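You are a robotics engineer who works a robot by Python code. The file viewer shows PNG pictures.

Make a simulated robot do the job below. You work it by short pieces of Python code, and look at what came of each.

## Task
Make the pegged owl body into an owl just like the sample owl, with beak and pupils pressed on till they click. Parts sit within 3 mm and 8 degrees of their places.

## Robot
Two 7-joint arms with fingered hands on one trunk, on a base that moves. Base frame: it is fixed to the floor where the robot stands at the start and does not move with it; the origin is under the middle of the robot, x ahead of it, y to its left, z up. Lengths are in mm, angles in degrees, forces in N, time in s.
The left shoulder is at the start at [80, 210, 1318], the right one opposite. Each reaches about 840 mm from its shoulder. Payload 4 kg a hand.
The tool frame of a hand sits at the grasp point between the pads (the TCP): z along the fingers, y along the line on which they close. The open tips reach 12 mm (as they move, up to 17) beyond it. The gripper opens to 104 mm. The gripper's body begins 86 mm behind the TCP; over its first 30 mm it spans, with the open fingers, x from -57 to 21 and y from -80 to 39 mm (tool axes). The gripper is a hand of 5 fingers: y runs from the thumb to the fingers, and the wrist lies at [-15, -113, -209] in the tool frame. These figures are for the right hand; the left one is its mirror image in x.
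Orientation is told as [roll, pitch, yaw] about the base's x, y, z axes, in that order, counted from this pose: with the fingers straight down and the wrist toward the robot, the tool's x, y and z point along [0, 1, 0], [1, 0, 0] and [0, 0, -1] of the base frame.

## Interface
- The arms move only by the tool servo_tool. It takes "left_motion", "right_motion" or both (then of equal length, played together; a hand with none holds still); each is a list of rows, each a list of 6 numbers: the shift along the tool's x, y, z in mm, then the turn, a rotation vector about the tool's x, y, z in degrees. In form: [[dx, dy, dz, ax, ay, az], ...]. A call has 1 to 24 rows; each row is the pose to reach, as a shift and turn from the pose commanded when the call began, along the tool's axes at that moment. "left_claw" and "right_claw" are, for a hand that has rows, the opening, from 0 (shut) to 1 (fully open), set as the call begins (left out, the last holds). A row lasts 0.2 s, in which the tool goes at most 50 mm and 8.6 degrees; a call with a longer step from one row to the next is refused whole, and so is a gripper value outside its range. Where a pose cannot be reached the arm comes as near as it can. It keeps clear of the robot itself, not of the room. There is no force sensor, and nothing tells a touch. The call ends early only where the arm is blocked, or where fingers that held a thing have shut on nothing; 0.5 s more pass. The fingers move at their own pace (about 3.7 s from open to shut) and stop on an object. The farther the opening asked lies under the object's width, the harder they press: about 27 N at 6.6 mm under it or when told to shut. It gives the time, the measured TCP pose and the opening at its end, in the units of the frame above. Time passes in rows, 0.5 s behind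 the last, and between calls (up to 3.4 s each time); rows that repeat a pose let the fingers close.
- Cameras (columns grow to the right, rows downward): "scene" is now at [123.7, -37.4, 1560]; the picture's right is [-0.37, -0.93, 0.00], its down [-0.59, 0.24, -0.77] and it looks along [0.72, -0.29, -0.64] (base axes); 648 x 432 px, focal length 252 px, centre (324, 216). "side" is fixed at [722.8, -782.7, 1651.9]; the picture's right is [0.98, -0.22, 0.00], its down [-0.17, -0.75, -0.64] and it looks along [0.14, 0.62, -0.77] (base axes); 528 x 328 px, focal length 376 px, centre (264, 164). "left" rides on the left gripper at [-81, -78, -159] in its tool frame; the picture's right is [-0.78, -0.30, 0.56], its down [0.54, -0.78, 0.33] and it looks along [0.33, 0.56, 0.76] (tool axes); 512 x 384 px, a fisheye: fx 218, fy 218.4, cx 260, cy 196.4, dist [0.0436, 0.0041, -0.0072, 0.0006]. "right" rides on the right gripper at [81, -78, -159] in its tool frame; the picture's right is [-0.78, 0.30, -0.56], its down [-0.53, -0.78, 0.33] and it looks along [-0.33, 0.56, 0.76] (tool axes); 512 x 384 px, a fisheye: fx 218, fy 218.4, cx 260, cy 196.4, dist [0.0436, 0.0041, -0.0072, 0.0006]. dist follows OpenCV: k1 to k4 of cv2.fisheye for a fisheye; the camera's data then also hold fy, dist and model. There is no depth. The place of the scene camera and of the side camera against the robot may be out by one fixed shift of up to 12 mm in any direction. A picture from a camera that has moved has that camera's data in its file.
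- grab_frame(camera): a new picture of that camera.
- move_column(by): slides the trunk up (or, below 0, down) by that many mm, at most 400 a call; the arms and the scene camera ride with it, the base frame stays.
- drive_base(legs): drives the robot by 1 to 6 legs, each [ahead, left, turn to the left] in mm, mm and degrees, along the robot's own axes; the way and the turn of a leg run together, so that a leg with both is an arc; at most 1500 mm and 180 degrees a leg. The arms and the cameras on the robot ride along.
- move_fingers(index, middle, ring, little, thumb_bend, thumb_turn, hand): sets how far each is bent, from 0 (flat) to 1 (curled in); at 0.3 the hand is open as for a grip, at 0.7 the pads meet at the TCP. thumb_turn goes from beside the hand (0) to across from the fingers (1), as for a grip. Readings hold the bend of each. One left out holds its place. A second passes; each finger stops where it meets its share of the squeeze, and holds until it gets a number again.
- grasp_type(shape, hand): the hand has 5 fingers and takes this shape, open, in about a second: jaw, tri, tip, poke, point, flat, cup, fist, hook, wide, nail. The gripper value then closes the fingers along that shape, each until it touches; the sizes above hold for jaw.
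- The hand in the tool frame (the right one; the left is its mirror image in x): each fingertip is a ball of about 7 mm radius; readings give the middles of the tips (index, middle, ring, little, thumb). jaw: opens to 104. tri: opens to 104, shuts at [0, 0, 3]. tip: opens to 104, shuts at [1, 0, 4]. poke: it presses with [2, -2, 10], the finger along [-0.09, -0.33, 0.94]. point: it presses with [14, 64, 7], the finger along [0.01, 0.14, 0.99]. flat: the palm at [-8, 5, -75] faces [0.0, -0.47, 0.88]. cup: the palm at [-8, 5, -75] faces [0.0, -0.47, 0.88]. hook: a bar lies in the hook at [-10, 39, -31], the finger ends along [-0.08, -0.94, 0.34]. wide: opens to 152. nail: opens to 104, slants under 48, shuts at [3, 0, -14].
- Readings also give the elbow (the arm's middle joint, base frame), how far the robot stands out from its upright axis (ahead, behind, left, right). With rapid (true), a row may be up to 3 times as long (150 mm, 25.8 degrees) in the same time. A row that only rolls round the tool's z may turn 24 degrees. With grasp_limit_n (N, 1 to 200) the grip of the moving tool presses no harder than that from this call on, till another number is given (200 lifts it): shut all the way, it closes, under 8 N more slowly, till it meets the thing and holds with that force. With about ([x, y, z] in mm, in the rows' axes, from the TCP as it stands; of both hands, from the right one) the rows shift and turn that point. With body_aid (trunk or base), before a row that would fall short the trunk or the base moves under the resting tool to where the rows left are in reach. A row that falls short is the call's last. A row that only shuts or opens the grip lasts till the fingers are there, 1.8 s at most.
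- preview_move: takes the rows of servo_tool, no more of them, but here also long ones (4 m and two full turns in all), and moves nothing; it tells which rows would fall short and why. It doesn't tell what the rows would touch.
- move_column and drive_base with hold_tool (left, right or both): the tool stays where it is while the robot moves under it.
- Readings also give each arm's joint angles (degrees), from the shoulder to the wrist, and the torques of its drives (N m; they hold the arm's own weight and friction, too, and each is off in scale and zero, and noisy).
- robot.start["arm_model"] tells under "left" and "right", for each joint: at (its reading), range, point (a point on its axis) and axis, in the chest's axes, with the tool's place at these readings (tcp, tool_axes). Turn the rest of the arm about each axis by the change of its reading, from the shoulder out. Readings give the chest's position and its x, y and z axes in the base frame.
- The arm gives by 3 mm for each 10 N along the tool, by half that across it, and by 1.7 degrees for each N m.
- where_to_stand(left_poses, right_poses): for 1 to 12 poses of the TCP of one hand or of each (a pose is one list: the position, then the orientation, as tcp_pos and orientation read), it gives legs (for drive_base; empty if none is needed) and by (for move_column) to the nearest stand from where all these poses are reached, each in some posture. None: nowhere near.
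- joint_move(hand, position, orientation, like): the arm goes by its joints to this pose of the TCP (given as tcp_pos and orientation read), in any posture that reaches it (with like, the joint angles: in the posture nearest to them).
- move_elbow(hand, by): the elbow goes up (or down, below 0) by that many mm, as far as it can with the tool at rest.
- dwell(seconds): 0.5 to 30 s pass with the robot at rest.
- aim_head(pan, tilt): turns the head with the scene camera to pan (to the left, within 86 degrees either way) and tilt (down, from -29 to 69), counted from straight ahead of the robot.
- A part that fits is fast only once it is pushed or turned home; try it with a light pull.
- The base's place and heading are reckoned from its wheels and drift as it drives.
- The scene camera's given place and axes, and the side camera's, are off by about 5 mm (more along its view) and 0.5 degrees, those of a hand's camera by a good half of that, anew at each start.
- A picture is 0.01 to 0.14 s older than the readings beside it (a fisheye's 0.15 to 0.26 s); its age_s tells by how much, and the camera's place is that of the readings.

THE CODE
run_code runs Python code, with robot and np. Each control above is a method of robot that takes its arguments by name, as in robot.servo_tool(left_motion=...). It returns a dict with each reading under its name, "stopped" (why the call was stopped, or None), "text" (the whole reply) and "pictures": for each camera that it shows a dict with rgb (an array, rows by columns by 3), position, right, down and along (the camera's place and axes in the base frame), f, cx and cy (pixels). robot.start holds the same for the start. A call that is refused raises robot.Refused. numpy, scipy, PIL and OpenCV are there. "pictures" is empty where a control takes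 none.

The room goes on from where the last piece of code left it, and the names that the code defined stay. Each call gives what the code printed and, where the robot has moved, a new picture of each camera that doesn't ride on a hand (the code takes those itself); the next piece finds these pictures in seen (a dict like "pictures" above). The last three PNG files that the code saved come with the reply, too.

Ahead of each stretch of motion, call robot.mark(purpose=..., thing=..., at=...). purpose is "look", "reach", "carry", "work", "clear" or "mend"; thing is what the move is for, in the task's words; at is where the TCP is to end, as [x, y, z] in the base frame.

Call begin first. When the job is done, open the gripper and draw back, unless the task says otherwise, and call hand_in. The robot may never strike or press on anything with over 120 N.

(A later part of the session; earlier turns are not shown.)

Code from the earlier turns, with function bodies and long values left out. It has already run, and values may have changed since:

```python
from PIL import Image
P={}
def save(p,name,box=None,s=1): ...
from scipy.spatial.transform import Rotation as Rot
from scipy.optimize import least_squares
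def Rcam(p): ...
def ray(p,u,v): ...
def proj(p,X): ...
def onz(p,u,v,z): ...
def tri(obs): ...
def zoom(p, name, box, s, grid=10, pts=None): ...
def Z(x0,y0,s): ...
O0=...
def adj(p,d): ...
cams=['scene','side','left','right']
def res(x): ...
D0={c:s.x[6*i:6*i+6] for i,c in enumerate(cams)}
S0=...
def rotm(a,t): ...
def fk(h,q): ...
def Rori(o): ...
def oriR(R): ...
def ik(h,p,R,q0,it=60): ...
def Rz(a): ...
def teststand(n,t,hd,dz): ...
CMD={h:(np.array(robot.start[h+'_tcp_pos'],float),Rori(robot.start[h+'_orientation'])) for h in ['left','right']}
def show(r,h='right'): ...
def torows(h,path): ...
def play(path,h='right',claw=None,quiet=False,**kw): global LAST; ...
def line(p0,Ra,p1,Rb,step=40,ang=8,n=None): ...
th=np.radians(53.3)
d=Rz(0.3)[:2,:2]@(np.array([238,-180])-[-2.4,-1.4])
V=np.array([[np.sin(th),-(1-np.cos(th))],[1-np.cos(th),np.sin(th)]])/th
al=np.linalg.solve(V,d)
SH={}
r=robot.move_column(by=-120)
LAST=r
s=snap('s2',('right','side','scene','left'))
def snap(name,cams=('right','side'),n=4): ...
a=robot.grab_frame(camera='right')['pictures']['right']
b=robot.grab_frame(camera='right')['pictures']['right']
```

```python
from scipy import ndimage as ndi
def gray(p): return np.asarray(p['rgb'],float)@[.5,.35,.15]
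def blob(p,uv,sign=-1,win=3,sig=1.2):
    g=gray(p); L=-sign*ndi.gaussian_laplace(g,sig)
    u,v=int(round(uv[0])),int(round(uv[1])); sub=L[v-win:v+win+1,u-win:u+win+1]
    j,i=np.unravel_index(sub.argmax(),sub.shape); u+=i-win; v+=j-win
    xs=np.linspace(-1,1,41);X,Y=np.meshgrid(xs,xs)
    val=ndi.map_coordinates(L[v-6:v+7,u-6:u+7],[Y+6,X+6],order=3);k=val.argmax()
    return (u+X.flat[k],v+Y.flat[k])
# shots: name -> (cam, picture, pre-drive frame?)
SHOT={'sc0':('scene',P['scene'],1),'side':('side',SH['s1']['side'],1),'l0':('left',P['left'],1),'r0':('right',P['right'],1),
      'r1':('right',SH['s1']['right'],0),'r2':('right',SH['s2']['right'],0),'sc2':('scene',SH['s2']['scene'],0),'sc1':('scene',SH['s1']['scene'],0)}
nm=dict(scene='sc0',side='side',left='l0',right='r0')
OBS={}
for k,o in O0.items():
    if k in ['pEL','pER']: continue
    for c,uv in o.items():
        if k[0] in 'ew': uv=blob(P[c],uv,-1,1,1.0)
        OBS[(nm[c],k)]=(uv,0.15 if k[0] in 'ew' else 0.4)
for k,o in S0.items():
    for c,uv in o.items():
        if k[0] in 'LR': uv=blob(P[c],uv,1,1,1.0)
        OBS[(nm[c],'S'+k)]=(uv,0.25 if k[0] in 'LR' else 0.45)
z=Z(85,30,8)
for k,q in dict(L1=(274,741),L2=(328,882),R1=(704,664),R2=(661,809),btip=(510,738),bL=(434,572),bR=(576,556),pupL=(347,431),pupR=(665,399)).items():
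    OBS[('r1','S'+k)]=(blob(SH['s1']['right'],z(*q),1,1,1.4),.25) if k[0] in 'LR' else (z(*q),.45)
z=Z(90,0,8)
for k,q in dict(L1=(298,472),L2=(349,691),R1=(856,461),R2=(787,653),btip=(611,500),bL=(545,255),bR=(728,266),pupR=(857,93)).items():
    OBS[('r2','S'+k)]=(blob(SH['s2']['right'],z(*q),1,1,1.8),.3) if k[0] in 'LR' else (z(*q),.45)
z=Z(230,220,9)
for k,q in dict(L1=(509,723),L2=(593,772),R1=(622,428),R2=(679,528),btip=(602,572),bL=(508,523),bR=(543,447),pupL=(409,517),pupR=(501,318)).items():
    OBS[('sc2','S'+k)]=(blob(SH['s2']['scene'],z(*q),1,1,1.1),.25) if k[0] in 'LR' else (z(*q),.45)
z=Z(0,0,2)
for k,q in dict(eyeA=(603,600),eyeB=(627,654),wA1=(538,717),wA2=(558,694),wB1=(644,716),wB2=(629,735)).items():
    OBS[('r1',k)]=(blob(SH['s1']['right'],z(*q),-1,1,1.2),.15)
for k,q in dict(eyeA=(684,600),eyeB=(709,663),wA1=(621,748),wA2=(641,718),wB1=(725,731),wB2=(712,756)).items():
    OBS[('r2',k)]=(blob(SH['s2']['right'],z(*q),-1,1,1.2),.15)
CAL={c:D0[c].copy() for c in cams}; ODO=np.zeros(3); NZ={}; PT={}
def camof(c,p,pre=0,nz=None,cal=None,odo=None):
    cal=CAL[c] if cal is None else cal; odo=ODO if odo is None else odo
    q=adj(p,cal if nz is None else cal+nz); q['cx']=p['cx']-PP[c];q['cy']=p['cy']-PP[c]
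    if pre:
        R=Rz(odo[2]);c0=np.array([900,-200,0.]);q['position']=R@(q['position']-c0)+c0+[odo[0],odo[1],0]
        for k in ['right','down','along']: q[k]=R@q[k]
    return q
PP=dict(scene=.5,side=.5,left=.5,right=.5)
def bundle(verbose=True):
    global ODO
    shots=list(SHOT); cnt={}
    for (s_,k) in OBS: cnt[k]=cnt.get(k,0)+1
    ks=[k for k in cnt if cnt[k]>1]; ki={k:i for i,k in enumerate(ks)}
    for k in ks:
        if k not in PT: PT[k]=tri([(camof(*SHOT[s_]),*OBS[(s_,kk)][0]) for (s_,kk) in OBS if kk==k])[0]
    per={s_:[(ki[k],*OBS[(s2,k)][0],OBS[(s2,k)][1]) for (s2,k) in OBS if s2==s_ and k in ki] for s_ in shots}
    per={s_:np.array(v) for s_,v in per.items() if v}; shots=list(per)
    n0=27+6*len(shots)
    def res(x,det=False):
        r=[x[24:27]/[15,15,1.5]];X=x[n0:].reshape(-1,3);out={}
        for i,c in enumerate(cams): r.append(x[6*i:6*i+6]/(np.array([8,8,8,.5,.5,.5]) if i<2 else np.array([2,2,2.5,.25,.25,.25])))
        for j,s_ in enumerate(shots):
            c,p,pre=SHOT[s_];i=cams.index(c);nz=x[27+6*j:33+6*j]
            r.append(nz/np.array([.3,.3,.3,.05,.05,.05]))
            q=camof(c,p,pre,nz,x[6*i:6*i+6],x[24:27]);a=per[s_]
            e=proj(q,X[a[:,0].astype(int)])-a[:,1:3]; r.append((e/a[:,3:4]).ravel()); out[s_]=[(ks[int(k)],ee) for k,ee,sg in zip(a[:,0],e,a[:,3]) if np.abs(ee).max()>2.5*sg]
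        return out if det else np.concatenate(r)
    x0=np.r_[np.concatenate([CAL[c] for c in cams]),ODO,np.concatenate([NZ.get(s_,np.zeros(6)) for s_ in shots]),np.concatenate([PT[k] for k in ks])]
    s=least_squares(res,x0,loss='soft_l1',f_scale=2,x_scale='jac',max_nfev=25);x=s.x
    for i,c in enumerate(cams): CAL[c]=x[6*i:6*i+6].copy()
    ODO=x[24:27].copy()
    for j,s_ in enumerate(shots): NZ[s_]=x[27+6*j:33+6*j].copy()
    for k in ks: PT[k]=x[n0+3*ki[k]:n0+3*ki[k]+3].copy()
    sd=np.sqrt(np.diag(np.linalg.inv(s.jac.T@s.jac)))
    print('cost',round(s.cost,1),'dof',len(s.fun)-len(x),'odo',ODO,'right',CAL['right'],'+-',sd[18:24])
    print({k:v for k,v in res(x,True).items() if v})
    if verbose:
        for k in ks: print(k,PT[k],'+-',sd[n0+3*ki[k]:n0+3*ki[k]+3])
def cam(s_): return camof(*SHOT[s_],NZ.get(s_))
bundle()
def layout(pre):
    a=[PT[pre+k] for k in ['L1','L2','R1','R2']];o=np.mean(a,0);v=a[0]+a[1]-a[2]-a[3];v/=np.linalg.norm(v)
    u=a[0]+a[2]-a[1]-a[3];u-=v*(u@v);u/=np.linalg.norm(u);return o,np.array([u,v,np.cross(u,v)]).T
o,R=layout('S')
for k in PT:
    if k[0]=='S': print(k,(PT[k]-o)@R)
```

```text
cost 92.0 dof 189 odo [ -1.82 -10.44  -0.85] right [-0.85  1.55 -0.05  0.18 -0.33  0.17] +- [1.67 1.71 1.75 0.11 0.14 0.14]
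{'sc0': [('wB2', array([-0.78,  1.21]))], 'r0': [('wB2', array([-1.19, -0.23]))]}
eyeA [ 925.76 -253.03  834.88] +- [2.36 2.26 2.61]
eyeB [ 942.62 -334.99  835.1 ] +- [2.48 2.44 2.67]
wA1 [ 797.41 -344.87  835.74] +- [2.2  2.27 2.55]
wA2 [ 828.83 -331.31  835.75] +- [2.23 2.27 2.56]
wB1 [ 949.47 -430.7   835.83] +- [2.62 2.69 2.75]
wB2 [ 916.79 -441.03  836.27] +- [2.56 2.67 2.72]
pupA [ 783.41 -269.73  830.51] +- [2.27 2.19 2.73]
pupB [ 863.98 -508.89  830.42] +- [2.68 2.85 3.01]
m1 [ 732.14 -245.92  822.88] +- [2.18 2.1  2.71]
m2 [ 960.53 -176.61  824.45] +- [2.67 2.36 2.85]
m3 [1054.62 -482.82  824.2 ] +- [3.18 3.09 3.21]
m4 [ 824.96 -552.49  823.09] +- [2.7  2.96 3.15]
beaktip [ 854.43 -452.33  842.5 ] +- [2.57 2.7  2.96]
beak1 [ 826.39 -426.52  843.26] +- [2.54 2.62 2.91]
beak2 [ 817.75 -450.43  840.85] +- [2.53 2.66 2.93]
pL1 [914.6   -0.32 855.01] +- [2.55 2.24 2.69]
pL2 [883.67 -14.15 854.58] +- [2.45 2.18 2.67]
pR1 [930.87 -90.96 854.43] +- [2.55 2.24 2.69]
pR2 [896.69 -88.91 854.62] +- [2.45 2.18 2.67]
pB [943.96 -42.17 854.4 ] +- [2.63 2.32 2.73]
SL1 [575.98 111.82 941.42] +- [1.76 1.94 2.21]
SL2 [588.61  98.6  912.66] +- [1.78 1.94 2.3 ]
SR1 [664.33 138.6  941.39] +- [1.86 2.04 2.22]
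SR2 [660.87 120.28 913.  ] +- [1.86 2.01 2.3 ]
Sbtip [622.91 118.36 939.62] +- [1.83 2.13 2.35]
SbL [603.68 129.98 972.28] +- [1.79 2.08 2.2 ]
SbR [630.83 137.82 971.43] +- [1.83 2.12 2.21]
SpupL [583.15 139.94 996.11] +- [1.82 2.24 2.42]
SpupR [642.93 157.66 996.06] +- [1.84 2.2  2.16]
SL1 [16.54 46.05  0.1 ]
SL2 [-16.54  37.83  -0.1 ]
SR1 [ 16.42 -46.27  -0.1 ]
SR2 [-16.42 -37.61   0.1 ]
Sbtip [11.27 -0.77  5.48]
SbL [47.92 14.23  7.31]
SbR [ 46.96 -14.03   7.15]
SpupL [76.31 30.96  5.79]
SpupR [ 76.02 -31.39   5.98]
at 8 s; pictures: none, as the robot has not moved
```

```python
def ease(p0,Ra,p1,Rb,n,rv=None):
    p0=np.array(p0,float);p1=np.array(p1,float)
    if rv is None: rv=Rot.from_matrix(Rb@Ra.T).as_rotvec()
    s=np.arange(1,n+1)/n; s=0.5*s+0.5*(3*s**2-2*s**3)
    return [(p0+(p1-p0)*k,Rot.from_rotvec(rv*k).as_matrix()@Ra) for k in s]
robot.mark(purpose='reach',thing='first eye disc',at=[926,-251,842])
r=robot.grasp_type(shape='tri',hand='right');LAST=r
CMD['right']=(np.array(r['right_tcp_pos']),Rori(r['right_orientation']));show(r)
path=ease(*CMD['right'],[925,-251,890],Rori([0,0,15]),10)
print(robot.preview_move(right_motion=torows('right',path))['text'])
r=play(path,claw=0.70)
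s=snap('s3');save(s['right'],'a.png',None,2)
```

```text
t 9.0 stopped None | tcp [684.6, -95.5, 953.7] [0.1, 0.1, 52.0] w 102.3 | cmd [684.6 -95.5 953.7] [ 0.1  0.1 52. ]
  tips [[7.7, 57.9, 2.8], [-9.3, 58.6, 3.9], [-24.9, -6.5, -49.9], [-36.0, -8.5, -56.3], [-0.7, -59.4, 2.0]] bend [0.31, 0.3, 0.92, 0.92, 0.3, 0.97]
  q [15.1, 11.3, 19.7, 137.1, 18.5, -115.4, -22.6] tau [-0.31, 4.81, -0.57, 3.17, 0.19, 0.87, 0.06] elbow [485.8, -219.6, 899.2] chest [243.2, -184.1, 1197.5]
every row is in reach
right fingertips at the last pose, as now bent (base frame): [[979.0, -230.0, 888.0], [984.0, -246.0, 887.0], [925.0, -278.0, 941.0], [926.0, -289.0, 947.0], [868.0, -267.0, 889.0]]
t 12.2 stopped None | tcp [926.2, -251.4, 890.7] [-0.1, 0.0, 15.2] w 73.9 | cmd [ 925. -251.  890.] [ 0.  0. 15.]
  tips [[9.0, 42.8, 4.1], [-9.2, 43.7, 4.3], [-25.2, -7.0, -54.9], [-35.9, -8.0, -61.6], [-0.7, -43.5, 3.3]] bend [0.42, 0.42, 0.95, 0.96, 0.41, 0.99]
  q [36.8, 30.7, 29.9, 94.4, 3.1, -88.7, -29.9] tau [-0.46, 10.09, -1.58, 5.13, 0.45, 0.7, 0.09] elbow [588.8, -207.8, 928.3] chest [243.9, -183.9, 1198.0]
at 12 s; pictures: scene, side, a.png
```

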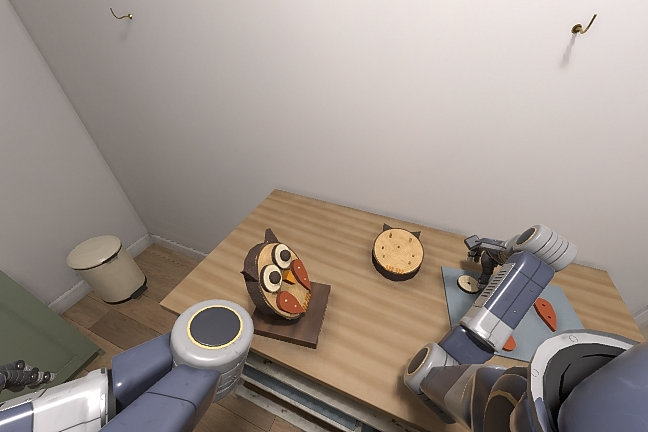

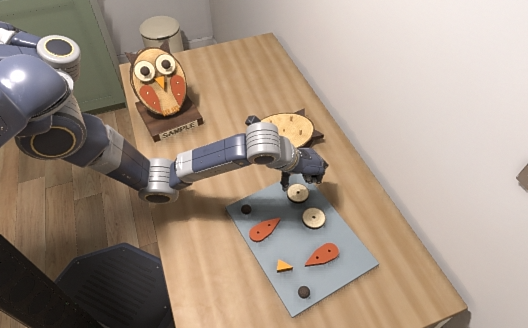

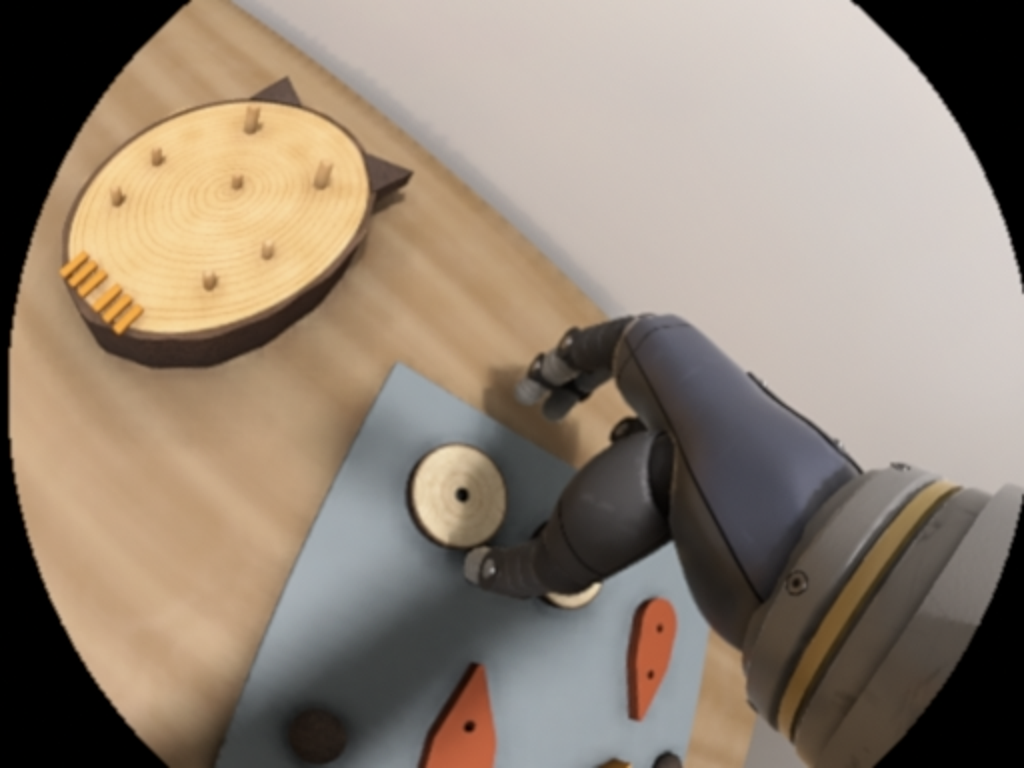

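```python
s=snap('s3',('right','side','scene'),8)
SHOT['r3']=('right',s['right'],0)
z=Z(0,0,2)
for k,q in dict(eyeA=(462,494),wA2=(469,726),wB1=(660,628),wB2=(650,674)).items():
    OBS[('r3',k)]=(blob(s['right'],z(*q),-1,1,2.0 if k in['eyeA','wA2'] else 1.5),.15); print(k,OBS[('r3',k)],proj(cam('r3'),PT[k]))
OBS[('r3','m2')]=(z(398,363),.5)
bundle()
zoom(s['right'],'a.png',(25,30,215,190),7)
zoom(s['right'],'b.png',(190,150,330,310),7)
zoom(s['right'],'c.png',(130,290,350,384),6)
```

```text
eyeA ((np.float64(230.7), np.float64(246.9)), 0.15) [231.39 244.53]
wA2 ((np.float64(234.2), np.float64(363.05)), 0.15) [235.05 359.22]
wB1 ((np.float64(329.4), np.float64(313.85)), 0.15) [329.35 311.39]
wB2 ((np.float64(324.85), np.float64(336.95)), 0.15) [325.28 334.57]
cost 97.8 dof 199 odo [-2.91 -9.41 -0.87] right [-2.76 -0.38 -0.61  0.12 -0.22  0.24] +- [1.46 1.22 1.55 0.09 0.12 0.11]
{'sc0': [('wB2', array([-0.83,  1.26]))], 'l0': [('SL2', array([-0.64, -0.08]))], 'r0': [('wB2', array([-1.31, -0.21]))]}
eyeA [ 922.14 -251.05  837.19] +- [1.32 1.21 2.21]
eyeB [ 938.44 -332.56  837.58] +- [1.34 1.2  2.22]
wA1 [ 793.93 -341.95  838.19] +- [1.11 1.03 2.15]
wA2 [ 824.92 -328.52  838.52] +- [1.12 1.04 2.13]
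wB1 [ 944.94 -427.75  838.42] +- [1.3  1.21 2.23]
wB2 [ 912.53 -437.79  838.49] +- [1.23 1.17 2.21]
pupA [ 780.18 -267.27  832.99] +- [1.43 1.24 2.38]
pupB [ 859.67 -505.28  833.07] +- [1.42 1.27 2.52]
m1 [ 729.25 -243.48  825.36] +- [1.39 1.24 2.38]
m2 [ 957.03 -175.17  826.77] +- [1.71 1.4  2.53]
m3 [1049.62 -479.91  826.75] +- [1.91 1.58 2.72]
m4 [ 820.72 -548.53  825.69] +- [1.4  1.31 2.66]
beaktip [ 850.3  -448.96  845.02] +- [1.41 1.29 2.53]
beak1 [ 822.46 -423.23  845.79] +- [1.45 1.31 2.5 ]
beak2 [ 813.8  -446.98  843.41] +- [1.39 1.27 2.51]
pL1 [911.67   0.46 856.92] +- [2.04 1.74 2.5 ]
pL2 [880.83 -13.23 856.51] +- [1.95 1.67 2.47]
pR1 [927.53 -89.79 856.52] +- [1.91 1.59 2.45]
pR2 [893.5  -87.68 856.7 ] +- [1.84 1.55 2.43]
pB [940.72 -41.28 856.4 ] +- [2.04 1.74 2.51]
SL1 [574.96 112.96 942.41] +- [1.53 1.71 2.19]
SL2 [587.53  99.76 913.79] +- [1.52 1.69 2.26]
SR1 [663.03 139.46 942.41] +- [1.63 1.8  2.2 ]
SR2 [659.55 121.19 914.16] +- [1.6  1.75 2.26]
Sbtip [621.73 119.39 940.62] +- [1.6  1.91 2.34]
SbL [602.58 131.02 973.12] +- [1.59 1.86 2.2 ]
SbR [629.64 138.77 972.29] +- [1.63 1.91 2.21]
SpupL [582.14 140.97 996.9 ] +- [1.64 2.05 2.43]
SpupR [641.73 158.52 996.82] +- [1.67 2.   2.18]
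at 12 s; pictures: a.png, b.png, c.png
```

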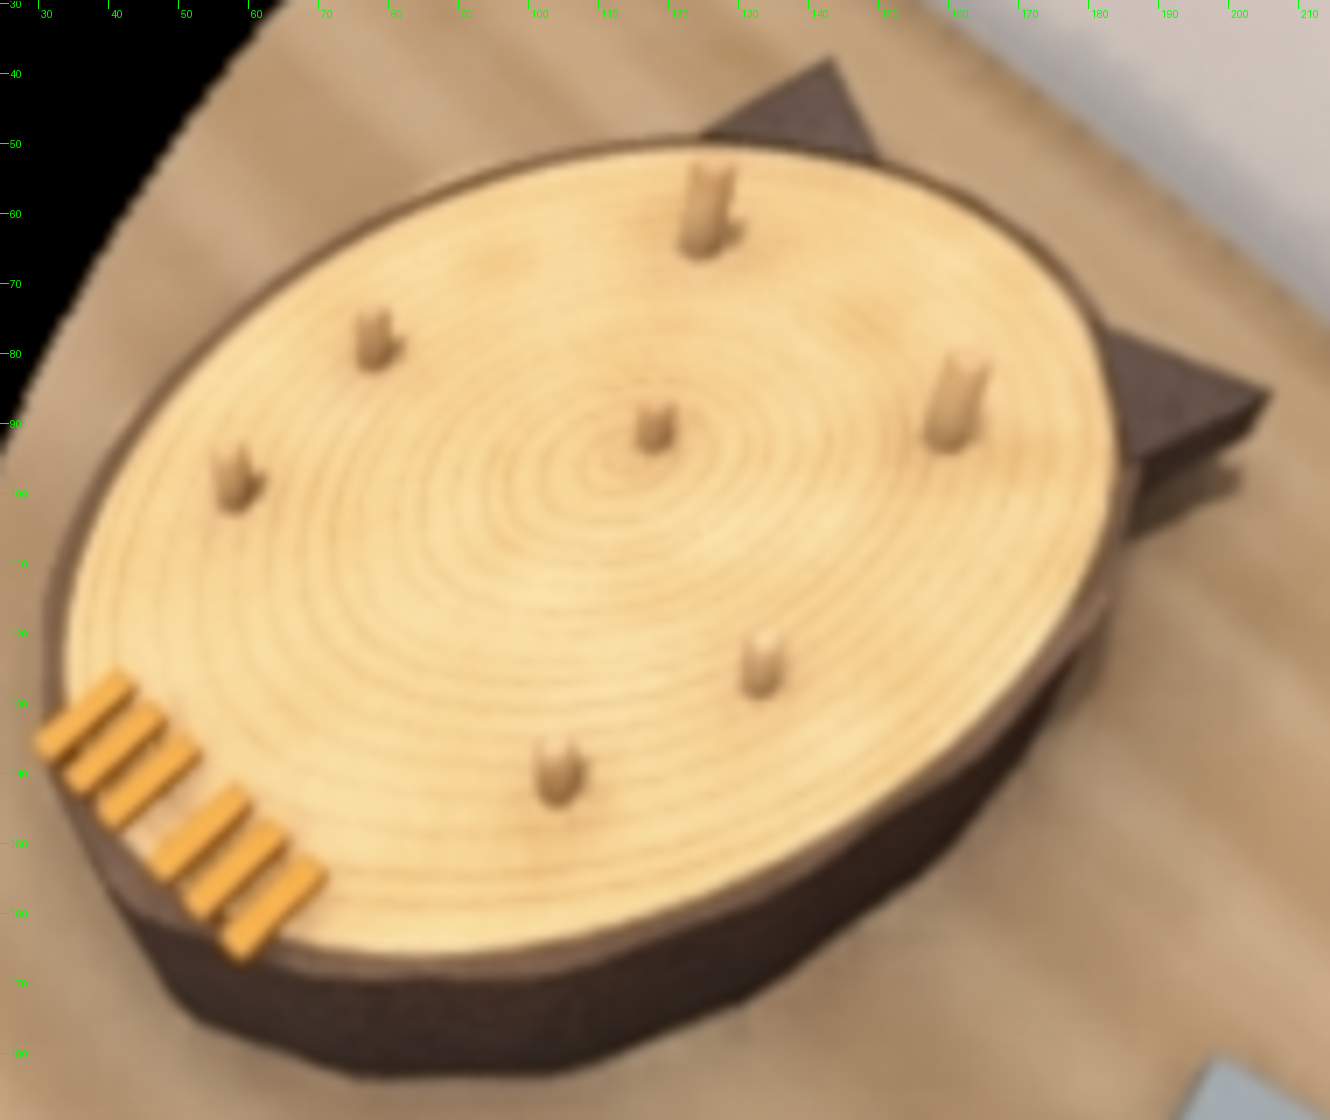

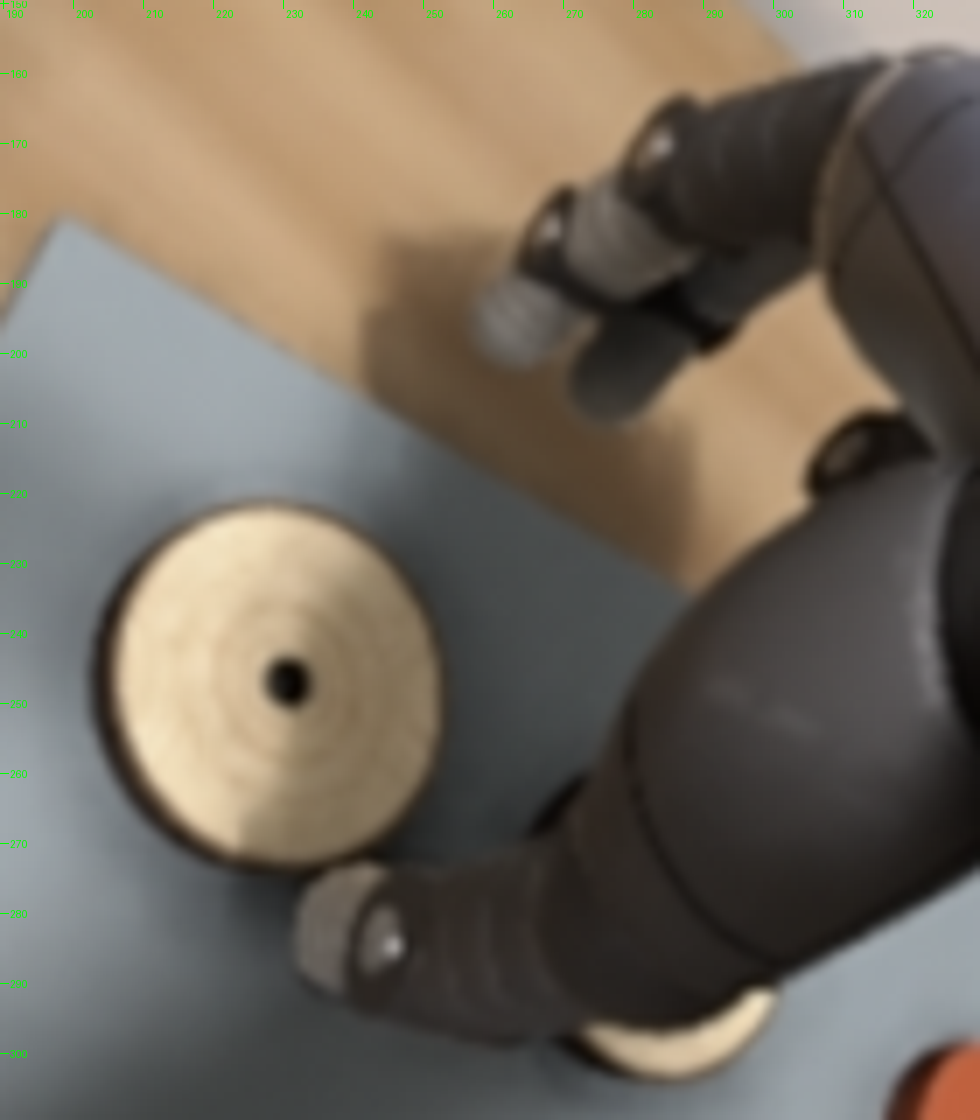

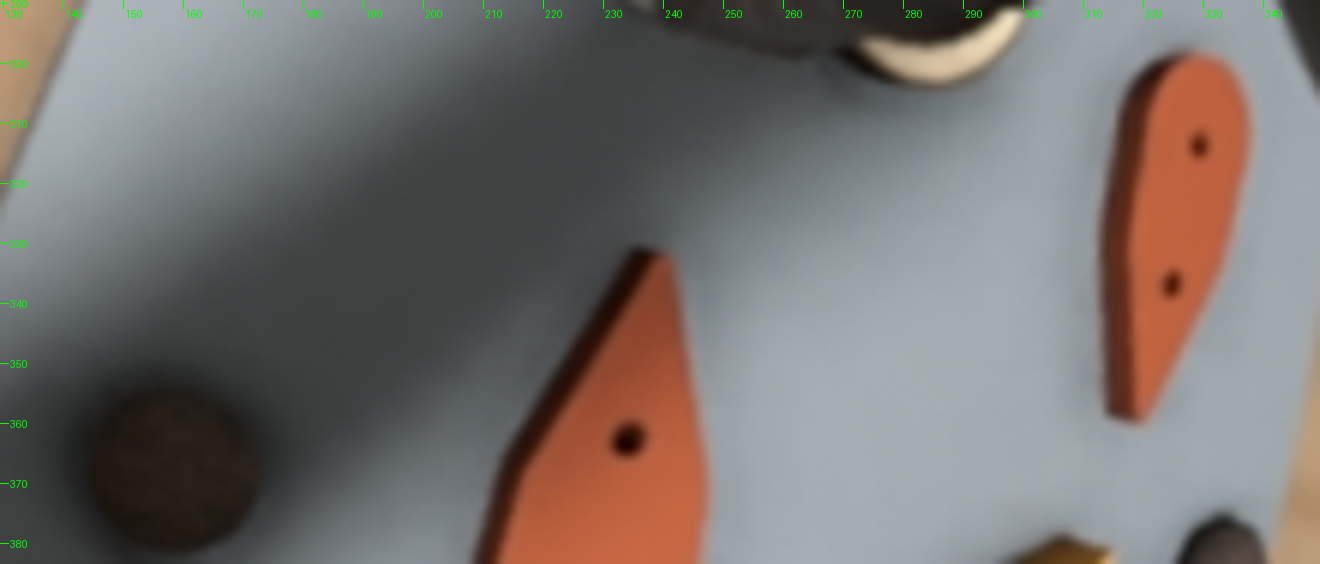

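```python
def tool(r): return np.array(r['right_tcp_pos'],float),Rori(r['right_orientation'])
for r_,p in [(robot.start,P['right']),(SH['s3']['r'],SH['s3']['right'])]:
    t,R=tool(r_);print(R.T@(p['position']-t),(R.T@Rcam(p)).T.round(4).tolist())
def sphere_outline(c,X,rad,n=40):
    d=np.array(X)-c['position'];d/=np.linalg.norm(d);a=np.cross(d,[0,0,1]);a/=np.linalg.norm(a);b=np.cross(d,a);t=np.linspace(0,2*np.pi,n,endpoint=False)
    return proj(c,X+rad*(np.outer(np.cos(t),a)+np.outer(np.sin(t),b)))
def circ(X,rad,n=60,R=np.eye(3)):
    t=np.linspace(0,2*np.pi,n,endpoint=False);return np.array(X)+rad*np.c_[np.cos(t),np.sin(t),0*t]@R.T
t,R=tool(SH['s3']['r']);c=cam('r3');pts=[]
for i in [0,1,4]:
    X=t+R@SH['s3']['r']['right_fingertips'][i];print(proj(c,X));pts.append(sphere_outline(c,X,7,24))
pts+=[circ(PT['eyeA'],29),circ(PT['eyeA']-[0,0,12],29),circ(PT['eyeA'],3.5,12)]
zoom(SH['s3']['right'],'a.png',(195,175,300,300),9,pts=np.vstack([p if p.shape[1]==2 else proj(c,p) for p in pts]))
c=cam('side');pts=[]
for i in [0,1,4]:
    X=t+R@SH['s3']['r']['right_fingertips'][i];print(proj(c,X));pts.append(sphere_outline(c,X,7,12))
zoom(SH['s3']['side'],'b.png',(270,145,340,210),14,pts=np.vstack(pts))
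```

```text
[  79.92  -79.58 -159.7 ] [[-0.7775, 0.2948, -0.5555], [-0.5334, -0.777, 0.3342], [-0.3331, 0.5561, 0.7614]]
[  80.42  -79.63 -158.84] [[-0.775, 0.2958, -0.5584], [-0.5357, -0.7763, 0.3322], [-0.3353, 0.5566, 0.7601]]
[263.67 194.15]
[277.5  203.07]
[243.32 281.39]
[312.76 171.63]
[317.01 176.49]
[285.79 187.3 ]
at 12 s; pictures: a.png, b.png
```

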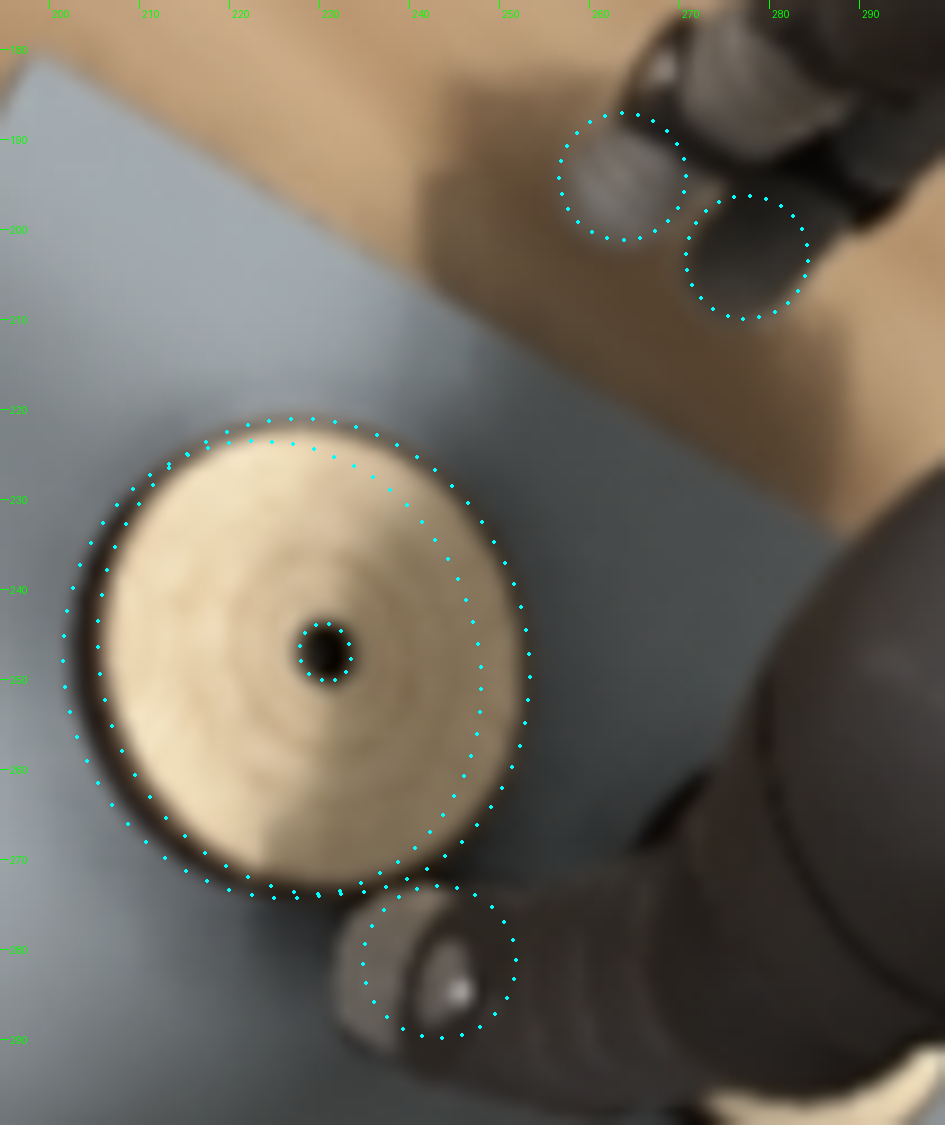

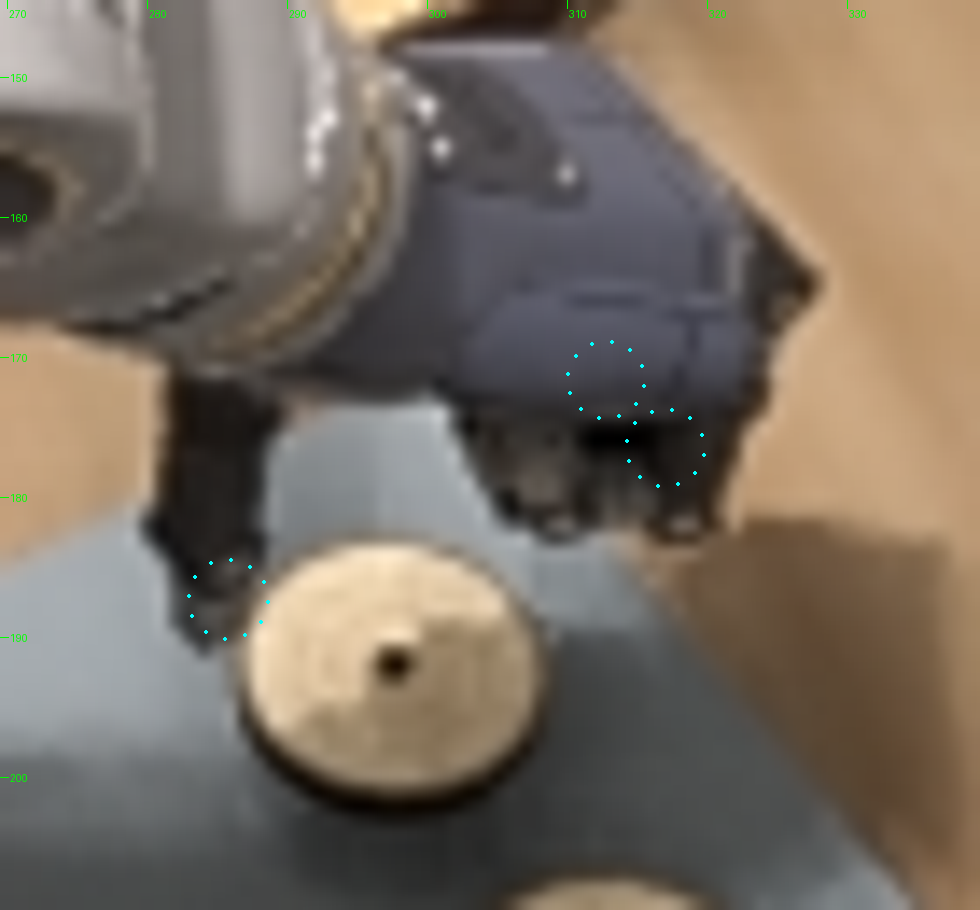

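```python
LOG=[(CMD['right'][0].copy(),CMD['right'][1].copy(),{k:v for k,v in LAST.items() if k!='pictures'})]
_play=play
def play(path,h='right',claw=None,quiet=False,**kw):
    r=_play(path,h,claw,quiet,**kw)
    if h=='right': LOG.append((CMD[h][0].copy(),CMD[h][1].copy(),{k:v for k,v in r.items() if k!='pictures'}))
    return r
Rg=Rori([0,0,15])
r=play([([922.5,-251,868],Rg),([921.5,-251,850],Rg),([921.5,-251,841],Rg),([921.5,-251,837.5],Rg)])
s=snap('s4',('right','side'),6);save(s['right'],'a.png',None,2)
```

```text
t 13.5 stopped None | tcp [921.5, -252.2, 840.1] [-0.2, -0.2, 15.2] w 73.9 | cmd [ 921.5 -251.   837.5] [ 0.  0. 15.]
  tips [[9.0, 42.8, 4.1], [-9.2, 43.7, 4.3], [-25.2, -7.0, -54.9], [-35.9, -8.0, -61.6], [-0.7, -43.5, 3.3]] bend [0.42, 0.42, 0.95, 0.96, 0.41, 0.99]
  q [35.6, 24.5, 31.0, 91.5, 5.9, -80.2, -30.5] tau [0.23, 9.34, -1.36, 4.28, 0.31, 0.55, 0.03] elbow [555.2, -213.5, 917.9] chest [243.6, -184.0, 1198.0]
at 13 s; pictures: scene, side, a.png
```

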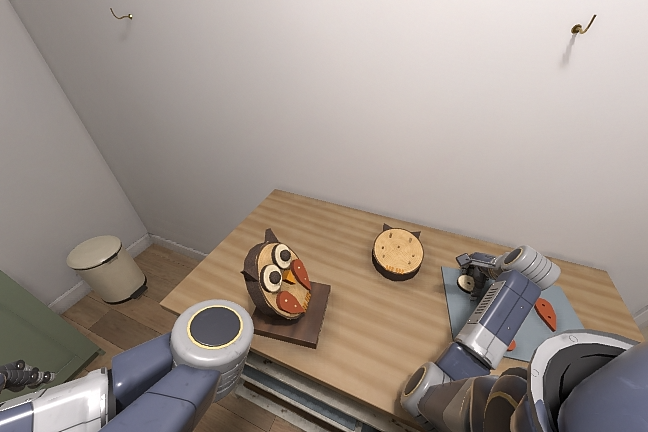

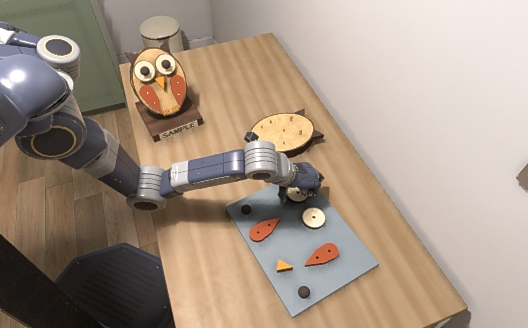

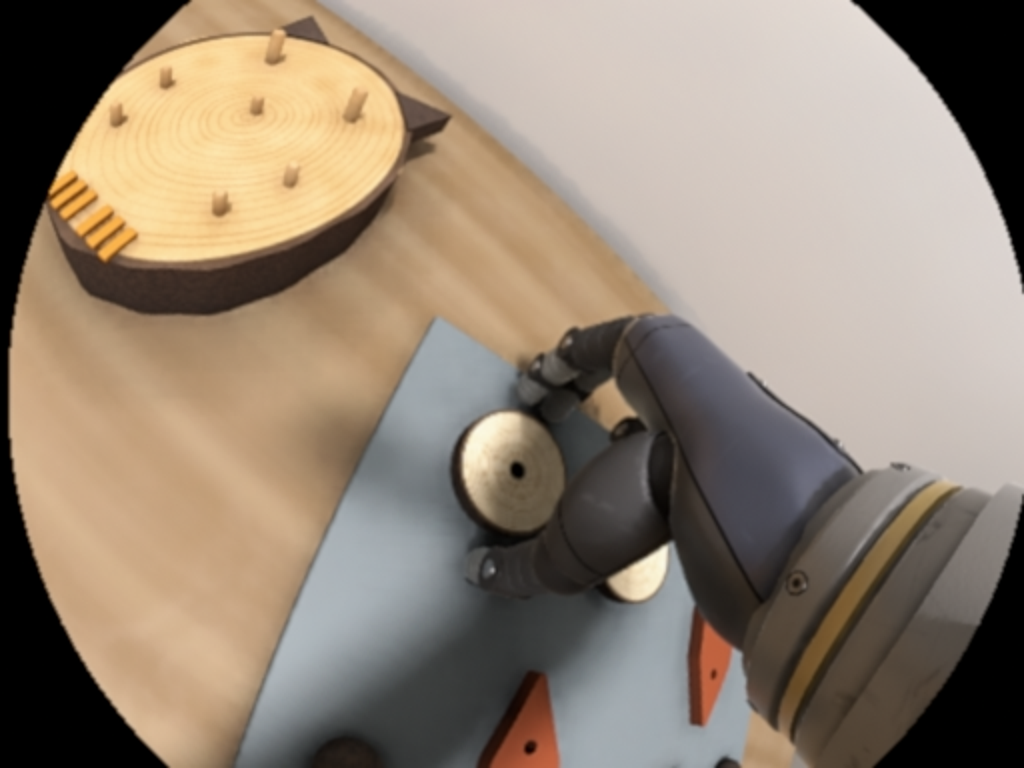

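```python
CT=np.array([80.6,-78.8,-159.2]); RT=Rcam(dict(right=[-0.776,0.296,-0.557],down=[-0.5345,-0.7772,0.332],along=[-0.3345,0.5555,0.7613]))
def toolcam(p):
    R=Rcam(p)@RT.T; return p['position']-R@CT,R
for k in ['s2','s3','s4']:
    t,R=toolcam(SH[k]['right']);print(k,t,oriR(R))
def addshot(name,sname,feats,c='right'):
    p=SH[sname][c];SHOT[name]=(c,p,0 if c!='side' else 1)
    for k in feats:
        q=proj(cam(name),PT[k]); dist=np.linalg.norm(PT[k]-p['position']); sig=np.clip(3.5*p['f']/dist/1.6,1,2.6)
        uv=blob(p,q,-1,4,sig); OBS[(name,k)]=(uv,.15); print(k,np.array(uv),'pred',q)
addshot('r4','s4',['eyeA','wA2','wB2'])
OBS[('r4','m2')]=(Z(0,0,2)(437,316),.5)
zoom(SH['s4']['right'],'a.png',(20,0,230,165),6)
zoom(SH['s4']['right'],'b.png',(205,150,330,310),7)
```

```text
s2 [685.12 -95.86 953.66] [ 0.04  0.13 51.94]
s3 [ 925.74 -251.9   890.56] [-0.19 -0.07 15.24]
s4 [ 921.14 -252.32  839.99] [-0.18 -0.17 15.18]
eyeA [258.05 234.45] pred [258.3  234.64]
wA2 [264.55 373.6 ] pred [264.94 374.09]
wB2 [356.35 336.7 ] pred [356.99 336.85]
at 13 s; pictures: a.png, b.png
```

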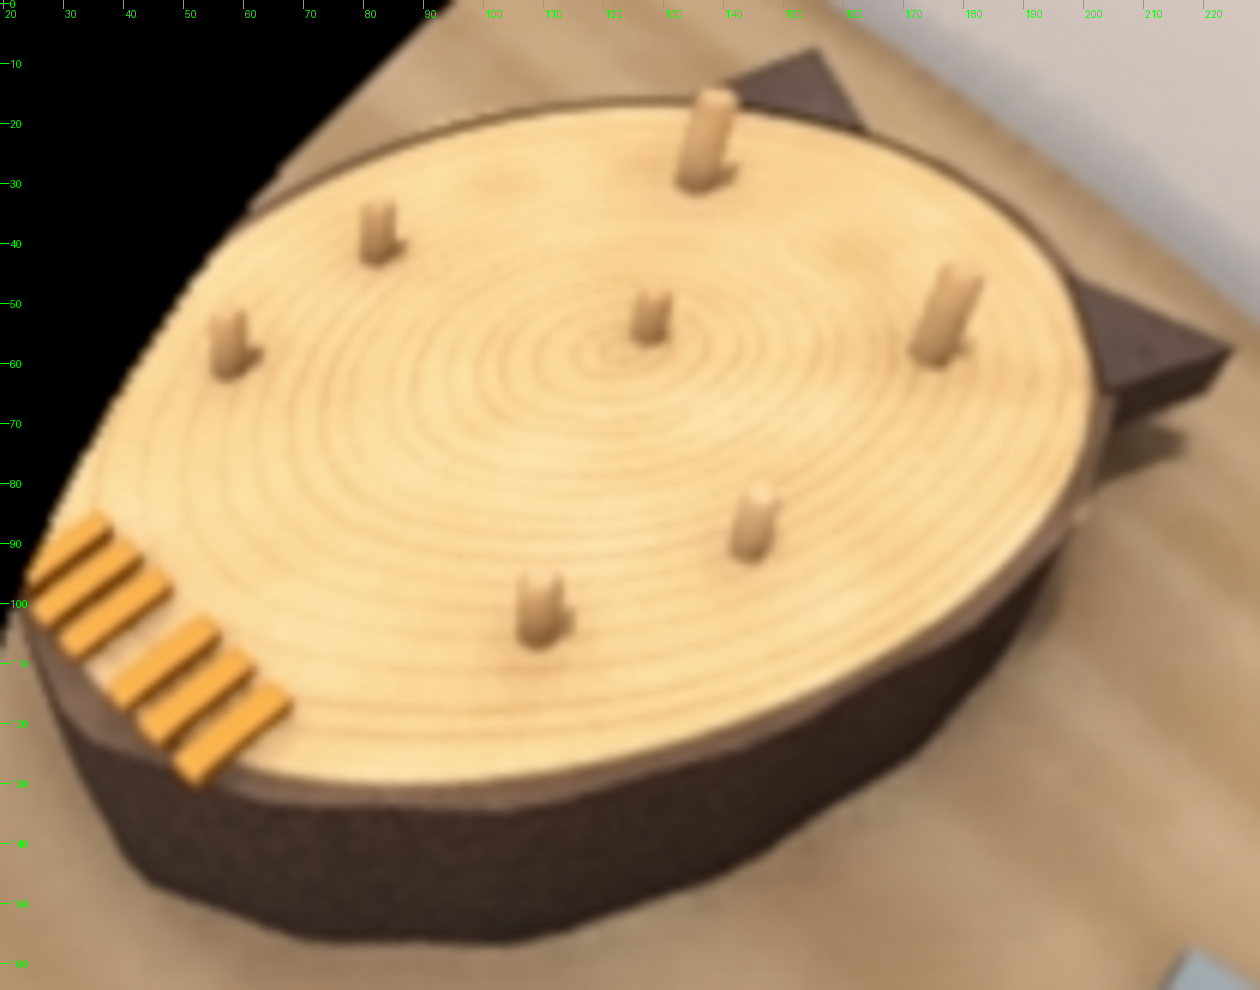

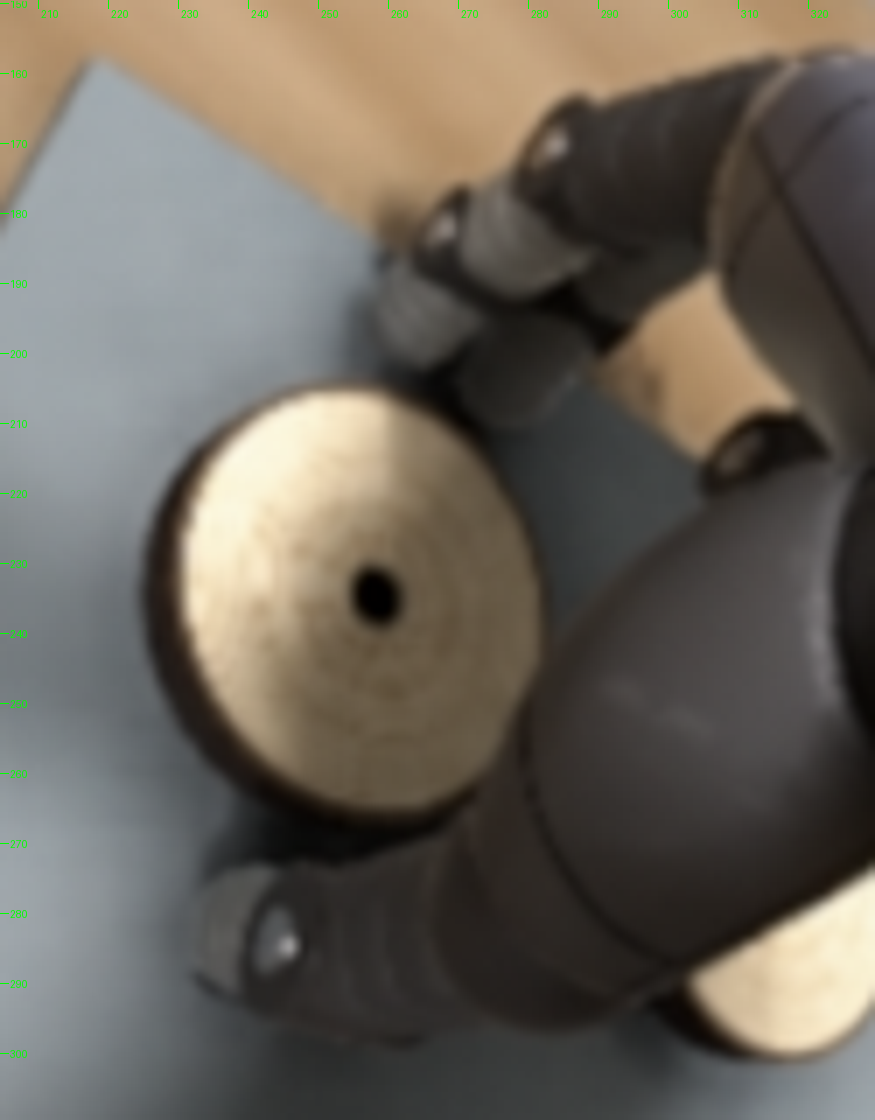

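```python
def rays(c,U,V):
    if c.get('model')=='fisheye':
        x=(U-c['cx'])/c['f'];y=(V-c['cy'])/c['fy'];td=np.maximum(np.hypot(x,y),1e-9);k=c['dist'];t=td.copy()
        for i in range(8): t=t-(t*(1+k[0]*t**2+k[1]*t**4+k[2]*t**6+k[3]*t**8)-td)/(1+3*k[0]*t**2+5*k[1]*t**4+7*k[2]*t**6+9*k[3]*t**8)
        d=np.stack([np.sin(t)*x/td,np.sin(t)*y/td,np.cos(t)],-1)
    else:
        d=np.stack([(U-c['cx'])/c['f'],(V-c['cy'])/c['f'],np.ones_like(U)],-1);d/=np.linalg.norm(d,axis=-1,keepdims=True)
    return d@Rcam(c).T
def fitpeg(c,B,h,rad=3,free=(0,1),blur=0.9,ss=4,marg=3):
    B=np.array(B,float);q=proj(c,np.vstack([circ(B,rad,16),circ(B+[0,0,h],rad,16)]))
    u0,v0=np.floor(q.min(0)-marg).astype(int);u1,v1=np.ceil(q.max(0)+marg+1).astype(int);v0=max(v0,0)
    U,V=np.meshgrid(u0-.5+(np.arange((u1-u0)*ss)+.5)/ss,v0-.5+(np.arange((v1-v0)*ss)+.5)/ss)
    d=rays(c,U,V);o=c['position'];I=np.asarray(c['rgb'],float)[v0:v1,u0:u1,:2].mean(-1);sl=d[...,:2]/d[...,2:3]
    px=np.linalg.norm(B-o)/c['f']/ss
    def ds(a): return ndi.gaussian_filter(a,blur*ss,mode='nearest').reshape(v1-v0,ss,u1-u0,ss).mean((1,3)).ravel()
    full=np.array([B[0],B[1],h,rad],float)
    def f(x,ret=False):
        y=full.copy();y[list(free)]=x
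        a=o[:2]+sl*(B[2]-o[2])-y[:2];b=a+sl*y[2];ab=b-a
        t=np.clip(-(a*ab).sum(-1)/(ab*ab).sum(-1),0,1);dist=np.linalg.norm(a+ab*t[...,None],axis=-1)
        M=np.clip((y[3]-dist)/px/1.5+.5,0,1);T=np.clip((y[3]-np.linalg.norm(b,axis=-1))/px/1.5+.5,0,1);S=np.clip(M-T,0,1)
        lat=np.clip((a[...,0]*ab[...,1]-a[...,1]*ab[...,0])/np.linalg.norm(ab,axis=-1)/y[3],-1,1)
        A=np.stack([np.ones(I.size),ds(U-u0),ds(V-v0),ds(T),ds(S),ds(S*lat),ds(S*t)],1)
        w=np.ones(I.size)
        for i in range(3):
            co=np.linalg.lstsq(A*w[:,None],I.ravel()*w,rcond=None)[0];e=A@co-I.ravel();w=1/np.sqrt(1+(e/4)**2)
        return (I,(A@co).reshape(I.shape)) if ret else e
    s=least_squares(f,full[list(free)],loss='cauchy',f_scale=4,diff_step=None,x_scale=1.,jac=lambda x:np.stack([(f(x+.05*e)-f(x-.05*e))/.1 for e in np.eye(len(x))],1),max_nfev=15)
    y=full.copy();y[list(free)]=s.x
    return y,np.sqrt(np.mean(s.fun**2)),f(s.x,True)
man={'r3':(Z(25,30,7),dict(EL=(701,243),ER=(946,432),B=(653,437),L1=(373,353),L2=(234,494),R1=(760,679),R2=(557,785))),
     'r4':(Z(20,0,6),dict(EL=(697,178),ER=(932,350),B=(648,331),L1=(377,250),L2=(228,363),R1=(750,543),R2=(538,627)))}
PH=dict(EL=22,ER=22,B=10,L1=12,L2=12,R1=12,R2=12);tiles=[]
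for sn,(z,dd) in man.items():
    c=cam(sn)
    for k,q in dd.items():
        B=onz(c,*z(*q),852);y,rms,ims=fitpeg(c,B,PH[k],3,(0,1,2,3));print(sn,k,y,round(rms,1),y[:2]-B[:2]);tiles.append(ims)
def tileshow(tiles,name,w=7):
    im=Image.new('L',(w*170,((len(tiles)-1)//w+1)*360))
    for i,ims in enumerate(tiles):
        for j,a in enumerate(ims):
            im.paste(Image.fromarray(np.clip((a-100)*1.8,0,255).astype(np.uint8)).resize((a.shape[1]*6,a.shape[0]*6),Image.BICUBIC),(i%w*170,i//w*360+j*180))
    im.save(name)
tileshow(tiles,'a.png')
```

```text
r3 EL [975.56  -1.82  25.09   5.05] 20.9 [ 1.16 -1.05]
r3 ER [984.66 -63.2   21.78   4.56] 5.4 [-1.16 -1.06]
r3 B [941.39 -39.14  10.24   3.43] 3.1 [-0.23 -0.78]
r3 L1 [912.6    3.06   5.97   3.99] 6.4 [ 0.57 -1.  ]
r3 L2 [880.49 -11.43  12.     3.45] 6.7 [ 0.17 -1.07]
r3 R1 [928.18 -88.58  12.39   3.48] 3.8 [-0.29 -0.68]
r3 R2 [894.32 -85.76  12.43   3.71] 4.8 [ 0.5  -0.22]
r4 EL [974.47  -3.55  22.91   4.43] 26.9 [-0.95 -2.65]
r4 ER [984.29 -64.25  20.29   4.29] 8.3 [-1.78 -1.35]
r4 B [941.49 -39.99  10.26   3.24] 3.8 [-0.75 -1.09]
r4 L1 [912.23   1.42  12.34   3.17] 22.0 [-0.75 -2.04]
r4 L2 [880.69 -12.27  11.8    3.35] 40.6 [-0.23 -1.45]
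r4 R1 [928.23 -89.11  12.23   3.36] 4.2 [-0.85 -0.92]
r4 R2 [894.33 -86.67  11.85   3.49] 7.0 [-0.13 -0.84]
at 13 s; pictures: a.png
```

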